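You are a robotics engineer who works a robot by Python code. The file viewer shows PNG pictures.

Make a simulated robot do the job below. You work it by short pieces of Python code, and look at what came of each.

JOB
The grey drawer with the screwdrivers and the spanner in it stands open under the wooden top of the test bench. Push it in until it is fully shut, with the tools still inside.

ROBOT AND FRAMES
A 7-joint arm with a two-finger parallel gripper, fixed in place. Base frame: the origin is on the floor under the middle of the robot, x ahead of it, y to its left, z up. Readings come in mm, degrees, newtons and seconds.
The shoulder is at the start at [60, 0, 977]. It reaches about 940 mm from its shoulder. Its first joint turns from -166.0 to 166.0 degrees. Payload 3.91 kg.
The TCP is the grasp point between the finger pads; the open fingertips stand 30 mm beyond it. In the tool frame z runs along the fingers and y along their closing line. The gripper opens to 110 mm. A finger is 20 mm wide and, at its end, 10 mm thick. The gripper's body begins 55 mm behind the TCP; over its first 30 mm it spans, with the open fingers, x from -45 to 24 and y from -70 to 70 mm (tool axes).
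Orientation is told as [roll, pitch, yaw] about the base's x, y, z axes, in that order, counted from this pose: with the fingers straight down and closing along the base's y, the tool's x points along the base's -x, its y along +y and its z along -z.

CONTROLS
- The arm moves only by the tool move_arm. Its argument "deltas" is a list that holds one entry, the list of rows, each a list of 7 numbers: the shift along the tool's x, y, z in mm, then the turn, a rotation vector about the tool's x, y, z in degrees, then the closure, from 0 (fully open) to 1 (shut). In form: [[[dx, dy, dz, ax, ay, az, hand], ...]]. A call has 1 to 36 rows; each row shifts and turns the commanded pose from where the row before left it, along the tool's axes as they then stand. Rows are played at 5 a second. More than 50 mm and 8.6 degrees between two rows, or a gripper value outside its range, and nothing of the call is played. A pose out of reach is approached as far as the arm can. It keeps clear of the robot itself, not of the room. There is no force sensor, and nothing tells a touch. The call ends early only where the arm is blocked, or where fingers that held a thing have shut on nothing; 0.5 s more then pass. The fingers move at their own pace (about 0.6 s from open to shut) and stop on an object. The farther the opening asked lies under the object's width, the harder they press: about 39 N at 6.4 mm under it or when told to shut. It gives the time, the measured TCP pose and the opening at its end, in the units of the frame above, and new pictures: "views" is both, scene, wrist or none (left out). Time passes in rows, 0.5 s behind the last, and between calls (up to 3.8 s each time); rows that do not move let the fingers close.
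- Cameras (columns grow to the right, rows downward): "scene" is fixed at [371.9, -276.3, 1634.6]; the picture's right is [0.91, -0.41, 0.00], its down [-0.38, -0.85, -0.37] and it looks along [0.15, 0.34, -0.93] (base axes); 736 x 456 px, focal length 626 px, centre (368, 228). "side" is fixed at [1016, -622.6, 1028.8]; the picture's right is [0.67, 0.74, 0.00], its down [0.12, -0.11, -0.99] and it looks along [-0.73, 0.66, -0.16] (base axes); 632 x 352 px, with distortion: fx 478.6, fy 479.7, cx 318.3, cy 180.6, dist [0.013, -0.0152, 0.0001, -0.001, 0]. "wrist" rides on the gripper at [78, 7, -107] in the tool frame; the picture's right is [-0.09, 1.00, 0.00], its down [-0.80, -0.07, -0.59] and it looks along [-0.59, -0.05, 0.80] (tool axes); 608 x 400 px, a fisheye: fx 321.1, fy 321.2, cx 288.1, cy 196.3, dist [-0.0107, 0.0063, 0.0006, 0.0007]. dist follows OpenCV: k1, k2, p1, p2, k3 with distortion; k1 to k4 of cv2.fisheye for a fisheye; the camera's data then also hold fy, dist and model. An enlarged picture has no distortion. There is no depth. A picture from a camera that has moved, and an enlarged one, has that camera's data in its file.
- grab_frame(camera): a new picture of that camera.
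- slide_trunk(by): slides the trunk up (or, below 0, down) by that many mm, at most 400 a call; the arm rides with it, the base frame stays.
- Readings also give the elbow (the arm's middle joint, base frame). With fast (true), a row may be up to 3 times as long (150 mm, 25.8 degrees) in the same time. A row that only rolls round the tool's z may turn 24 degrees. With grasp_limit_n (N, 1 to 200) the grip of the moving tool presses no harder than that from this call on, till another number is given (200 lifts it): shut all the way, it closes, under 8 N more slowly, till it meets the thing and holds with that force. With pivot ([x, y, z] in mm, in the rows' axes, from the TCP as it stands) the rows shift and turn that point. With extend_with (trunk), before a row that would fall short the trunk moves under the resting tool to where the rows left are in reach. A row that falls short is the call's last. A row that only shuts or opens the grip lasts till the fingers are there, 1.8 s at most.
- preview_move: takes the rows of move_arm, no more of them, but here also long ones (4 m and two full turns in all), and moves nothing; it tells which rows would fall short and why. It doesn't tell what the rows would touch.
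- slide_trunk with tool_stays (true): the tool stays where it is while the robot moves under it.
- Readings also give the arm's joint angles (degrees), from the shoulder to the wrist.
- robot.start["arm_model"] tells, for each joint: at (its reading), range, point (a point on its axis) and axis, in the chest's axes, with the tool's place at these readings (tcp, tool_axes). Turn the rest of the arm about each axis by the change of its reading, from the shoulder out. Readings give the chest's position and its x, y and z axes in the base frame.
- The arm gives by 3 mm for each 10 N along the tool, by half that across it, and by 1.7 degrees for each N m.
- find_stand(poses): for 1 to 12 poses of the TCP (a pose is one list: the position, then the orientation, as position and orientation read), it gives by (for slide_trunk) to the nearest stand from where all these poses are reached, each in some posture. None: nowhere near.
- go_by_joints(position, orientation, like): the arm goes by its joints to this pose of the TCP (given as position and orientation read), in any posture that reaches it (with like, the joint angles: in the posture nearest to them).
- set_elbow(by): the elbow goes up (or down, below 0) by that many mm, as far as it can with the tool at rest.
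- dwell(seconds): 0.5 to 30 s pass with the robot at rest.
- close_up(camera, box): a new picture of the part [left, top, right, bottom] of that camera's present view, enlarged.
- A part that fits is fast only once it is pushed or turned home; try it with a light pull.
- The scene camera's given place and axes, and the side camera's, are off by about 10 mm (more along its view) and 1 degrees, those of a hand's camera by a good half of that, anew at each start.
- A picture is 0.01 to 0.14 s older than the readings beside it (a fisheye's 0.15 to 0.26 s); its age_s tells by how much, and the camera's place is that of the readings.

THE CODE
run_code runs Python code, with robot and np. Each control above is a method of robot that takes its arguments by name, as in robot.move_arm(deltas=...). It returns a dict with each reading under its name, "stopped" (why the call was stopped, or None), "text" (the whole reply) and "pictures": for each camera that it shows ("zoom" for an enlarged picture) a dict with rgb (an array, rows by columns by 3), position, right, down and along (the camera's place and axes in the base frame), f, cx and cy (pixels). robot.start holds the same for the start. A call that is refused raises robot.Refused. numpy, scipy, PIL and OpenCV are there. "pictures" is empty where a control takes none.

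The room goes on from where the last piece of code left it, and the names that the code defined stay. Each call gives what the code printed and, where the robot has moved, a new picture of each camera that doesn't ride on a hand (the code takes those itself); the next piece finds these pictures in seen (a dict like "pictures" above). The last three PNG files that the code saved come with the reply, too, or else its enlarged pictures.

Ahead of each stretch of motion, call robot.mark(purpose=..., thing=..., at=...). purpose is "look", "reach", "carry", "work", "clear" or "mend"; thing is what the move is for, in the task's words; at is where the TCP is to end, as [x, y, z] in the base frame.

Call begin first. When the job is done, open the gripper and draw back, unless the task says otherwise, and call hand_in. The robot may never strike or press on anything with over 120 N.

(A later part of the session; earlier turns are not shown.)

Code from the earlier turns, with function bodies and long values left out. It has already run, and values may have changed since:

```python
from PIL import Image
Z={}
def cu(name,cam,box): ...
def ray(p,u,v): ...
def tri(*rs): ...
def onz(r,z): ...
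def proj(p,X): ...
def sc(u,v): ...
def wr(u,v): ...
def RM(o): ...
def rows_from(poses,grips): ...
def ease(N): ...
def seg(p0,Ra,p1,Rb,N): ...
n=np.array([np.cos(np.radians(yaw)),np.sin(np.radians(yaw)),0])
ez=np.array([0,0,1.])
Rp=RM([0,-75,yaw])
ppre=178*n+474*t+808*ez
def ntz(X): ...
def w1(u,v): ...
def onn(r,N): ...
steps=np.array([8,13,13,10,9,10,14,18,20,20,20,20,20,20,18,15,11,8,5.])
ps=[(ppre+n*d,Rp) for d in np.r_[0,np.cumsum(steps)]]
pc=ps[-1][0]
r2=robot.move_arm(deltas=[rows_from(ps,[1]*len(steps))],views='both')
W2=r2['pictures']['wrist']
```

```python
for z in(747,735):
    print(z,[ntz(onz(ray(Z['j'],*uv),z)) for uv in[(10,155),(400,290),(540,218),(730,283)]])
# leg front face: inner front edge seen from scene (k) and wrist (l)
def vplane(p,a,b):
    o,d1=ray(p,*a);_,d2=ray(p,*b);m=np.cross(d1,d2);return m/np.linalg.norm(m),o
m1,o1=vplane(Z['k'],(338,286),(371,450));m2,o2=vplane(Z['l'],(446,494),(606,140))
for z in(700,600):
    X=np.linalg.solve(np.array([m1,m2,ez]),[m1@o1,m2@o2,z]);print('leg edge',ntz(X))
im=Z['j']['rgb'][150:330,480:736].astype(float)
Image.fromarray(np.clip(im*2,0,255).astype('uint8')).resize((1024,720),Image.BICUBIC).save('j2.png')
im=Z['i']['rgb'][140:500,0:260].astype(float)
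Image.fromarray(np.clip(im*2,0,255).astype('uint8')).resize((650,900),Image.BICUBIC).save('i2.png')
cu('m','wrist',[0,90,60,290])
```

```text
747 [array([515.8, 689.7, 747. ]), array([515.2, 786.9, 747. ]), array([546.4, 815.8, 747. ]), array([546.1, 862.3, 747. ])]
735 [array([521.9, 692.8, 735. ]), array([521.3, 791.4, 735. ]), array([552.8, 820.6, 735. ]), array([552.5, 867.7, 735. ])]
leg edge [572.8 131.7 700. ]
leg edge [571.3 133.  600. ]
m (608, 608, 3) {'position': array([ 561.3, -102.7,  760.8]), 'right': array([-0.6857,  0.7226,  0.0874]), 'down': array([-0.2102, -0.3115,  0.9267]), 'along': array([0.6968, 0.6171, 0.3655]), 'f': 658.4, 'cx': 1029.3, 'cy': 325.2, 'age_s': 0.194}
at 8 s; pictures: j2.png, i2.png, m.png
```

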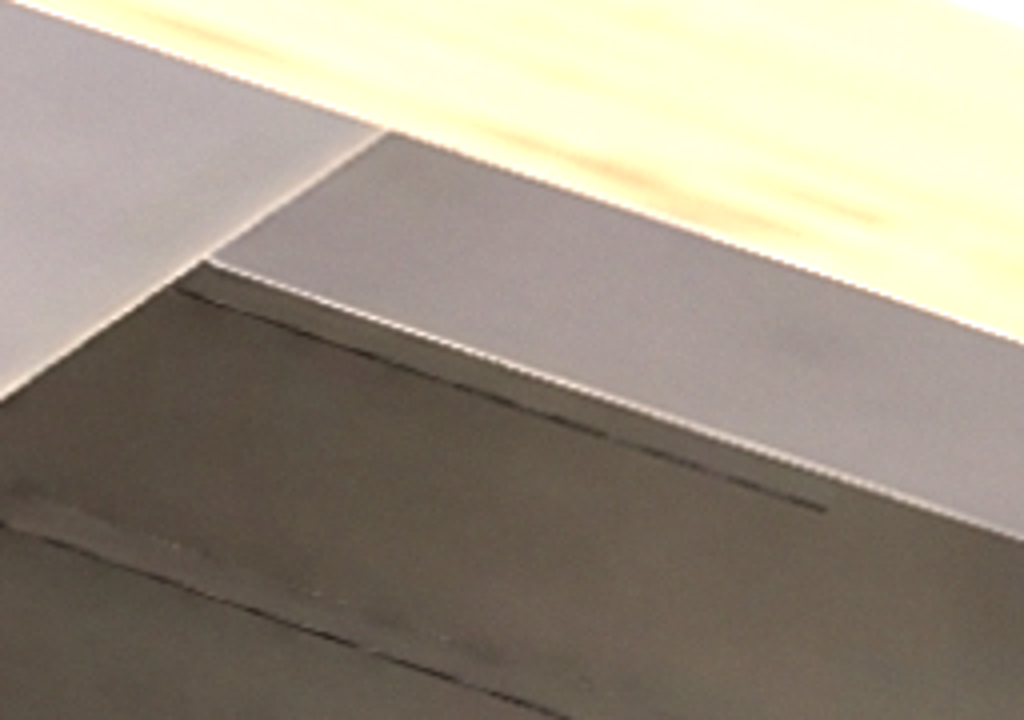

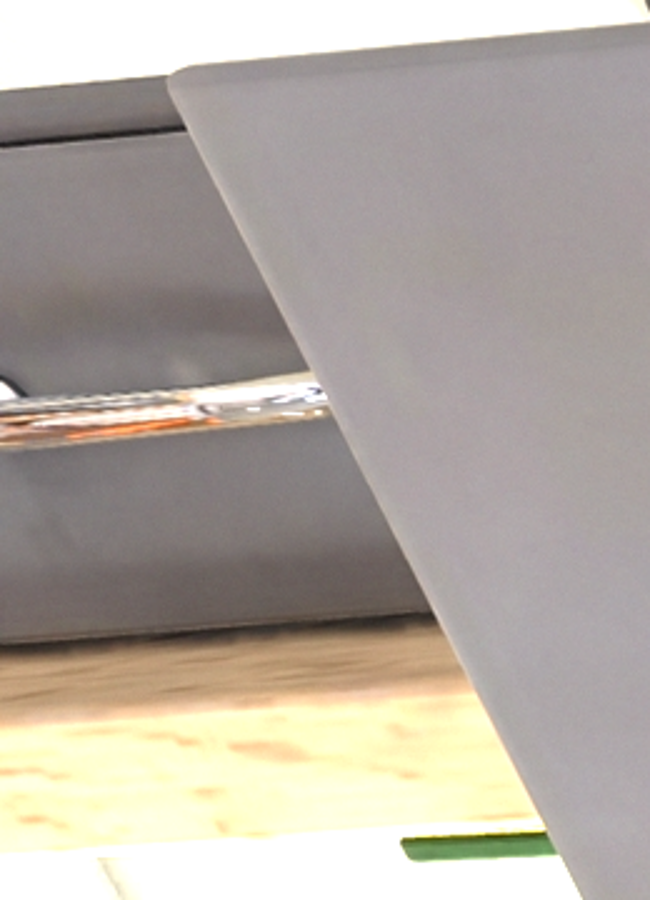

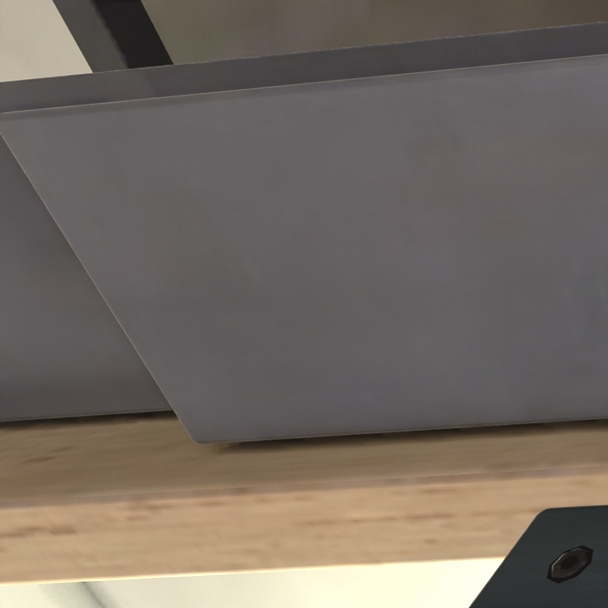

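```python
A=onn(ray(Z['m'],205,442),520);B=onz(ray(Z['m'],165,412),A[2]);gap=(B-A)@n;print('wrist gap',gap)
assert 24<gap<38
steps=np.array([5,8,8,6,4,3,2.])
ps=[(pc+n*d,Rp) for d in np.r_[0,np.cumsum(steps)]]
pc=ps[-1][0]
robot.mark(purpose='work',thing='grey drawer',at=[float(x) for x in pc])
r3=robot.move_arm(deltas=[rows_from(ps,[1]*len(steps))],views='both')
print(r3['text']);print('cmd',ntz(pc),'meas',ntz(r3['position']))
cu('j3','scene',[650,215,736,290])
cu('m3','wrist',[0,90,60,290])
cu('g3','side',[420,160,632,352])
```

```text
wrist gap 28.777234875078864
time_s: 9.3
position: [674.5, 2.8, 806.7]
orientation: [0.6, -74.6, 44.2]
grip_width: 0.0
joint angles: [63.4, 87.8, 70.7, 104.3, 42.1, 5.4, -135.9]
elbow: [260.6, -322.5, 980.3]
joints allow a turn about the tool's z of: [340.0, -150.0]
trunk travel left (down, up): [-422.0, 188.0]
chest position: [-1.2, -0.1, 977.2]
chest axes: [[1.0, -0.0016, 0.0008], [0.0016, 1.0, 0.0008], [-0.0008, -0.0008, 1.0]]
cmd [486. 474. 808.] meas [480.6 473.3 806.7]
j3 (456, 736, 3) {'position': array([ 371.9, -276.3, 1634.6]), 'right': array([ 0.9121, -0.41  ,  0.    ]), 'down': array([-0.3808, -0.8471, -0.3708]), 'along': array([ 0.152 ,  0.3382, -0.9287]), 'f': 3808.7, 'cx': -1501.4, 'cy': 79.0, 'age_s': 0.066}
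m3 (608, 608, 3) {'position': array([582. , -80.1, 760.4]), 'right': array([-0.6855,  0.7229,  0.0868]), 'down': array([-0.2037, -0.3049,  0.9303]), 'along': array([0.699 , 0.6201, 0.3563]), 'f': 658.4, 'cx': 1029.3, 'cy': 325.2, 'age_s': 0.205}
g3 (351, 632, 3) {'position': array([1016. , -622.6, 1028.8]), 'right': array([0.6686, 0.7436, 0.    ]), 'down': array([ 0.1205, -0.1084, -0.9868]), 'along': array([-0.7338,  0.6598, -0.1621]), 'f': 878.1, 'cx': 33.7, 'cy': 37.6, 'age_s': 0.092}
at 9 s; pictures: scene, side, j3.png, m3.png, g3.png
```

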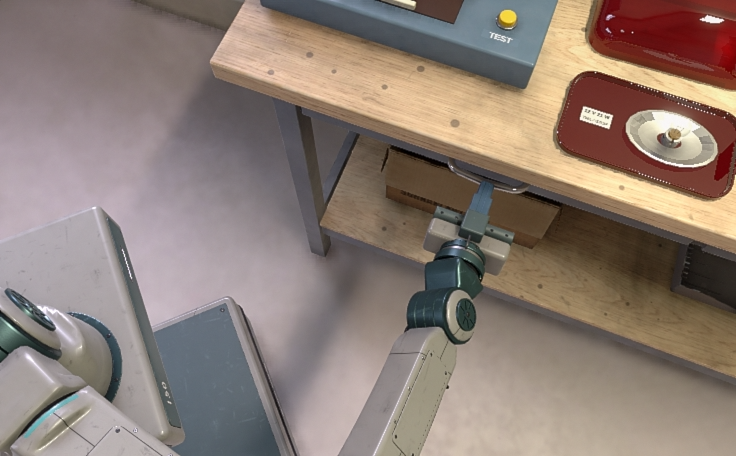

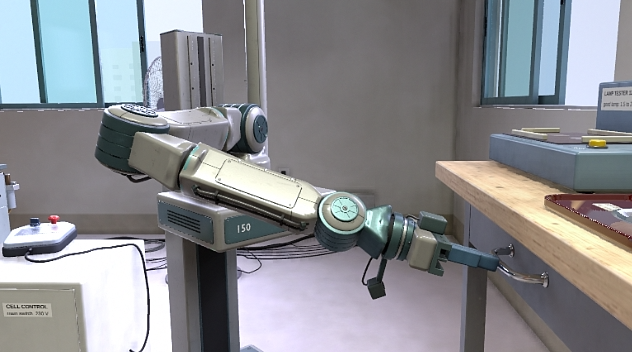

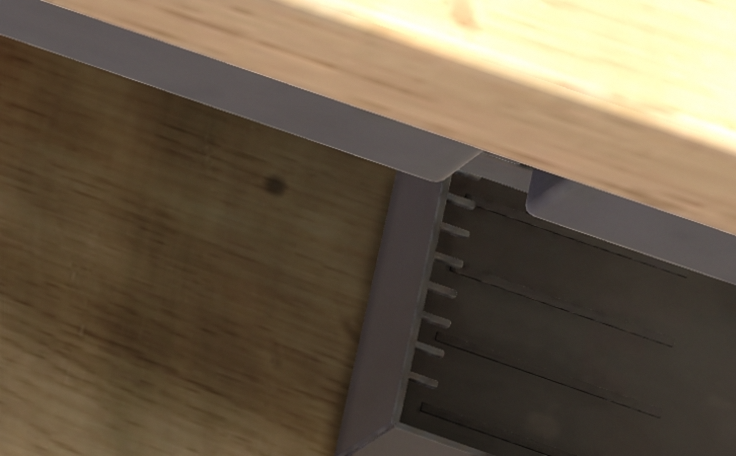

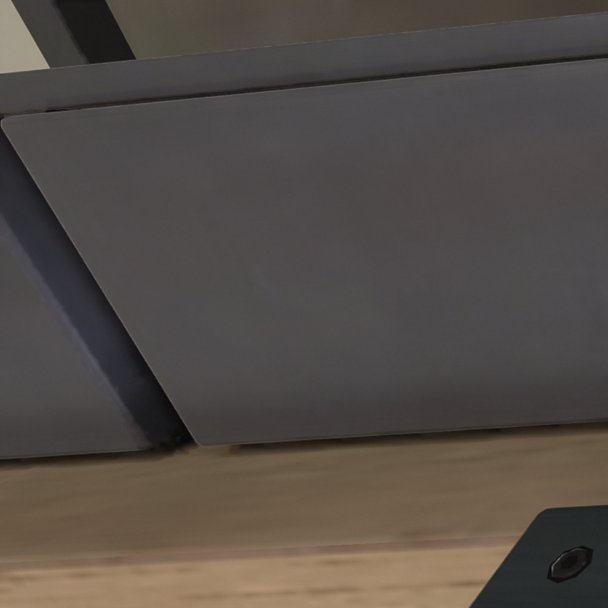

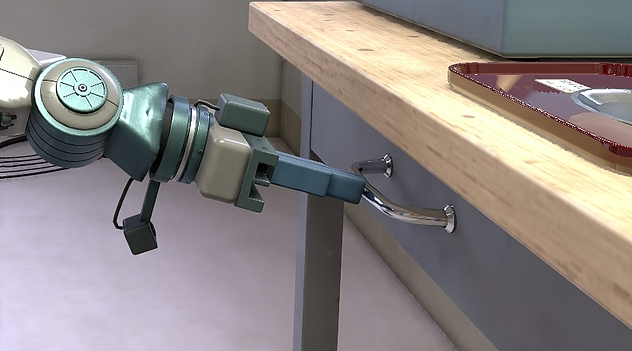

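```python
fl=[ntz(onz(ray(Z['j3'],*uv),747)) for uv in[(10,39),(430,179),(540,218),(730,283)]];print(fl)
assert abs(fl[1][0]-fl[2][0])<2
steps=np.array([8,16,24,28,28,22,14,7.])
ps=[(pc-n*d,Rp) for d in np.r_[0,np.cumsum(steps)]]
pc=ps[-1][0]
robot.mark(purpose='clear',thing='grey drawer',at=[float(x) for x in pc])
r4=robot.move_arm(deltas=[rows_from(ps,[1,1,1,.7,.4,.1,0,0])],views='both')
print(r4['text'])
Image.fromarray(r4['pictures']['wrist']['rgb']).resize((1216,800),Image.LANCZOS).save('w4.png')
cu('j4','scene',[650,215,736,290])
```

```text
[array([546.6, 682.8, 747. ]), array([546.9, 788.5, 747. ]), array([546.4, 815.8, 747. ]), array([546.1, 862.3, 747. ])]
time_s: 11.3
position: [575.1, -98.9, 808.9]
orientation: [0.0, -75.1, 44.9]
grip_width: 109.8
joint angles: [81.2, 80.2, 63.8, 114.7, 41.7, 17.7, -138.3]
elbow: [149.4, -368.0, 1026.9]
joints allow a turn about the tool's z of: [330.0, -130.0]
trunk travel left (down, up): [-422.0, 188.0]
chest position: [0.0, 0.3, 977.6]
chest axes: [[1.0, -0.0002, 0.0001], [0.0002, 1.0, 0.0001], [-0.0001, -0.0001, 1.0]]
j4 (456, 736, 3) {'position': array([ 371.9, -276.3, 1634.6]), 'right': array([ 0.9121, -0.41  ,  0.    ]), 'down': array([-0.3808, -0.8471, -0.3708]), 'along': array([ 0.152 ,  0.3382, -0.9287]), 'f': 3808.7, 'cx': -1501.4, 'cy': 79.0, 'age_s': 0.076}
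at 11 s; pictures: scene, side, w4.png, j4.png
```

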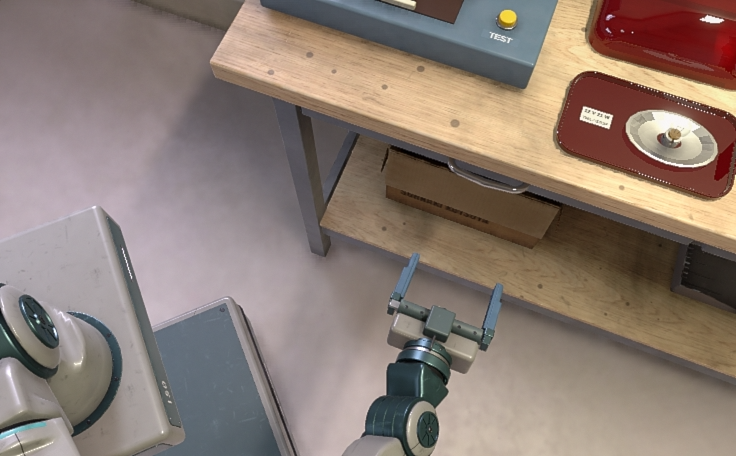

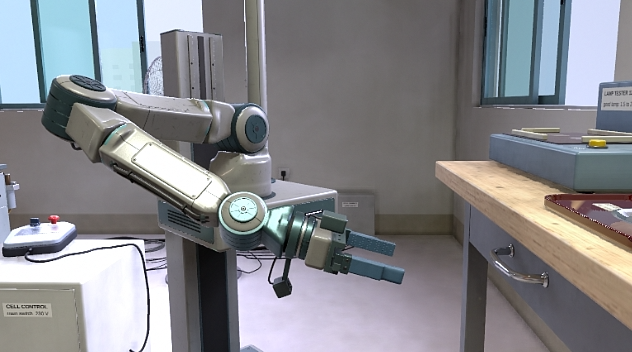

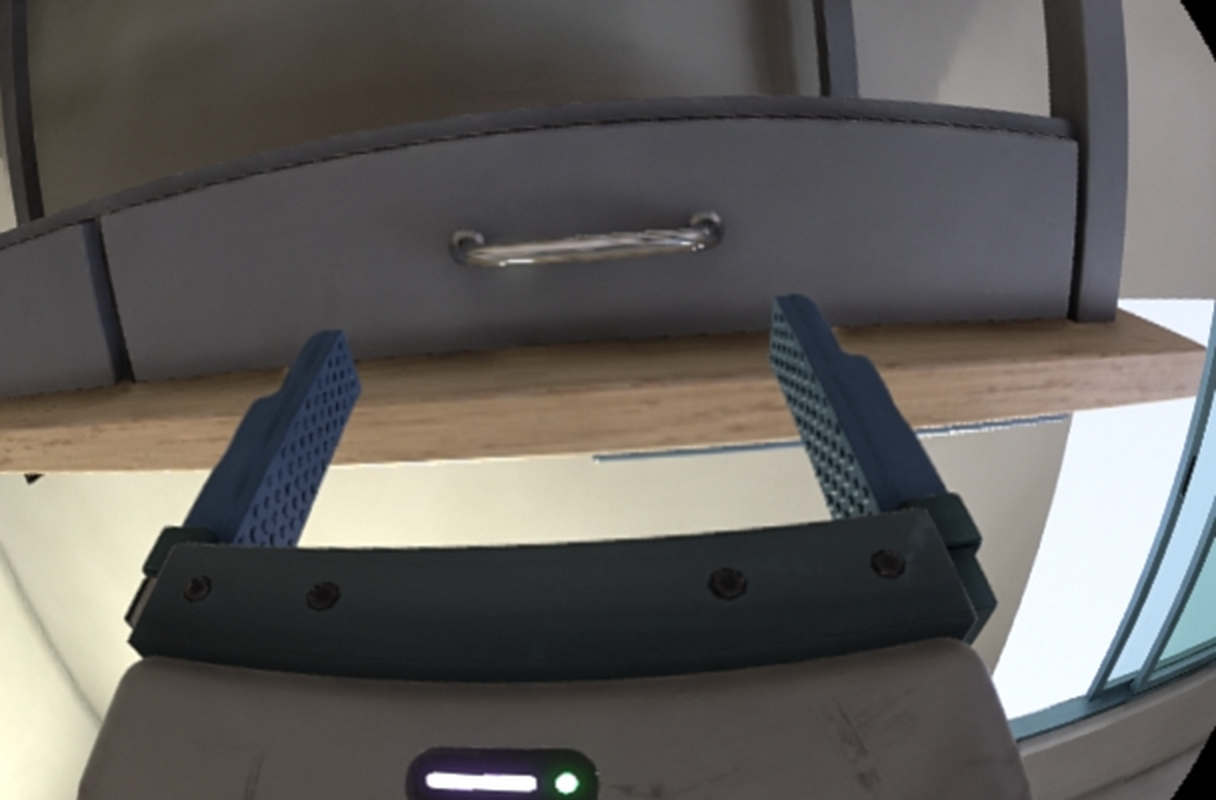

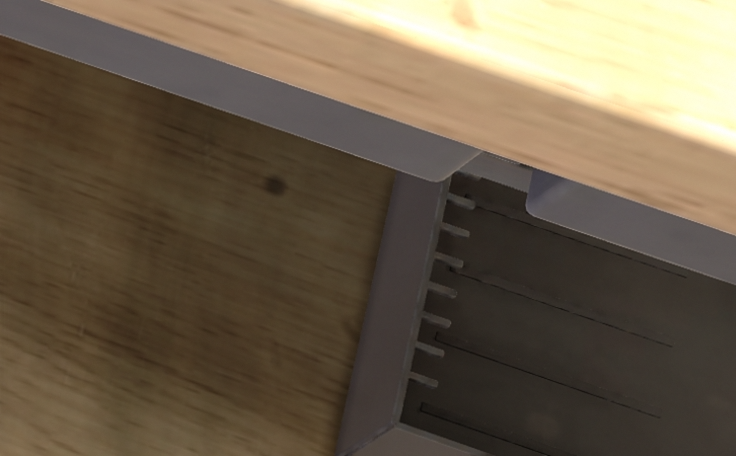

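Request:
hand_in()

```text
Handed in.
```

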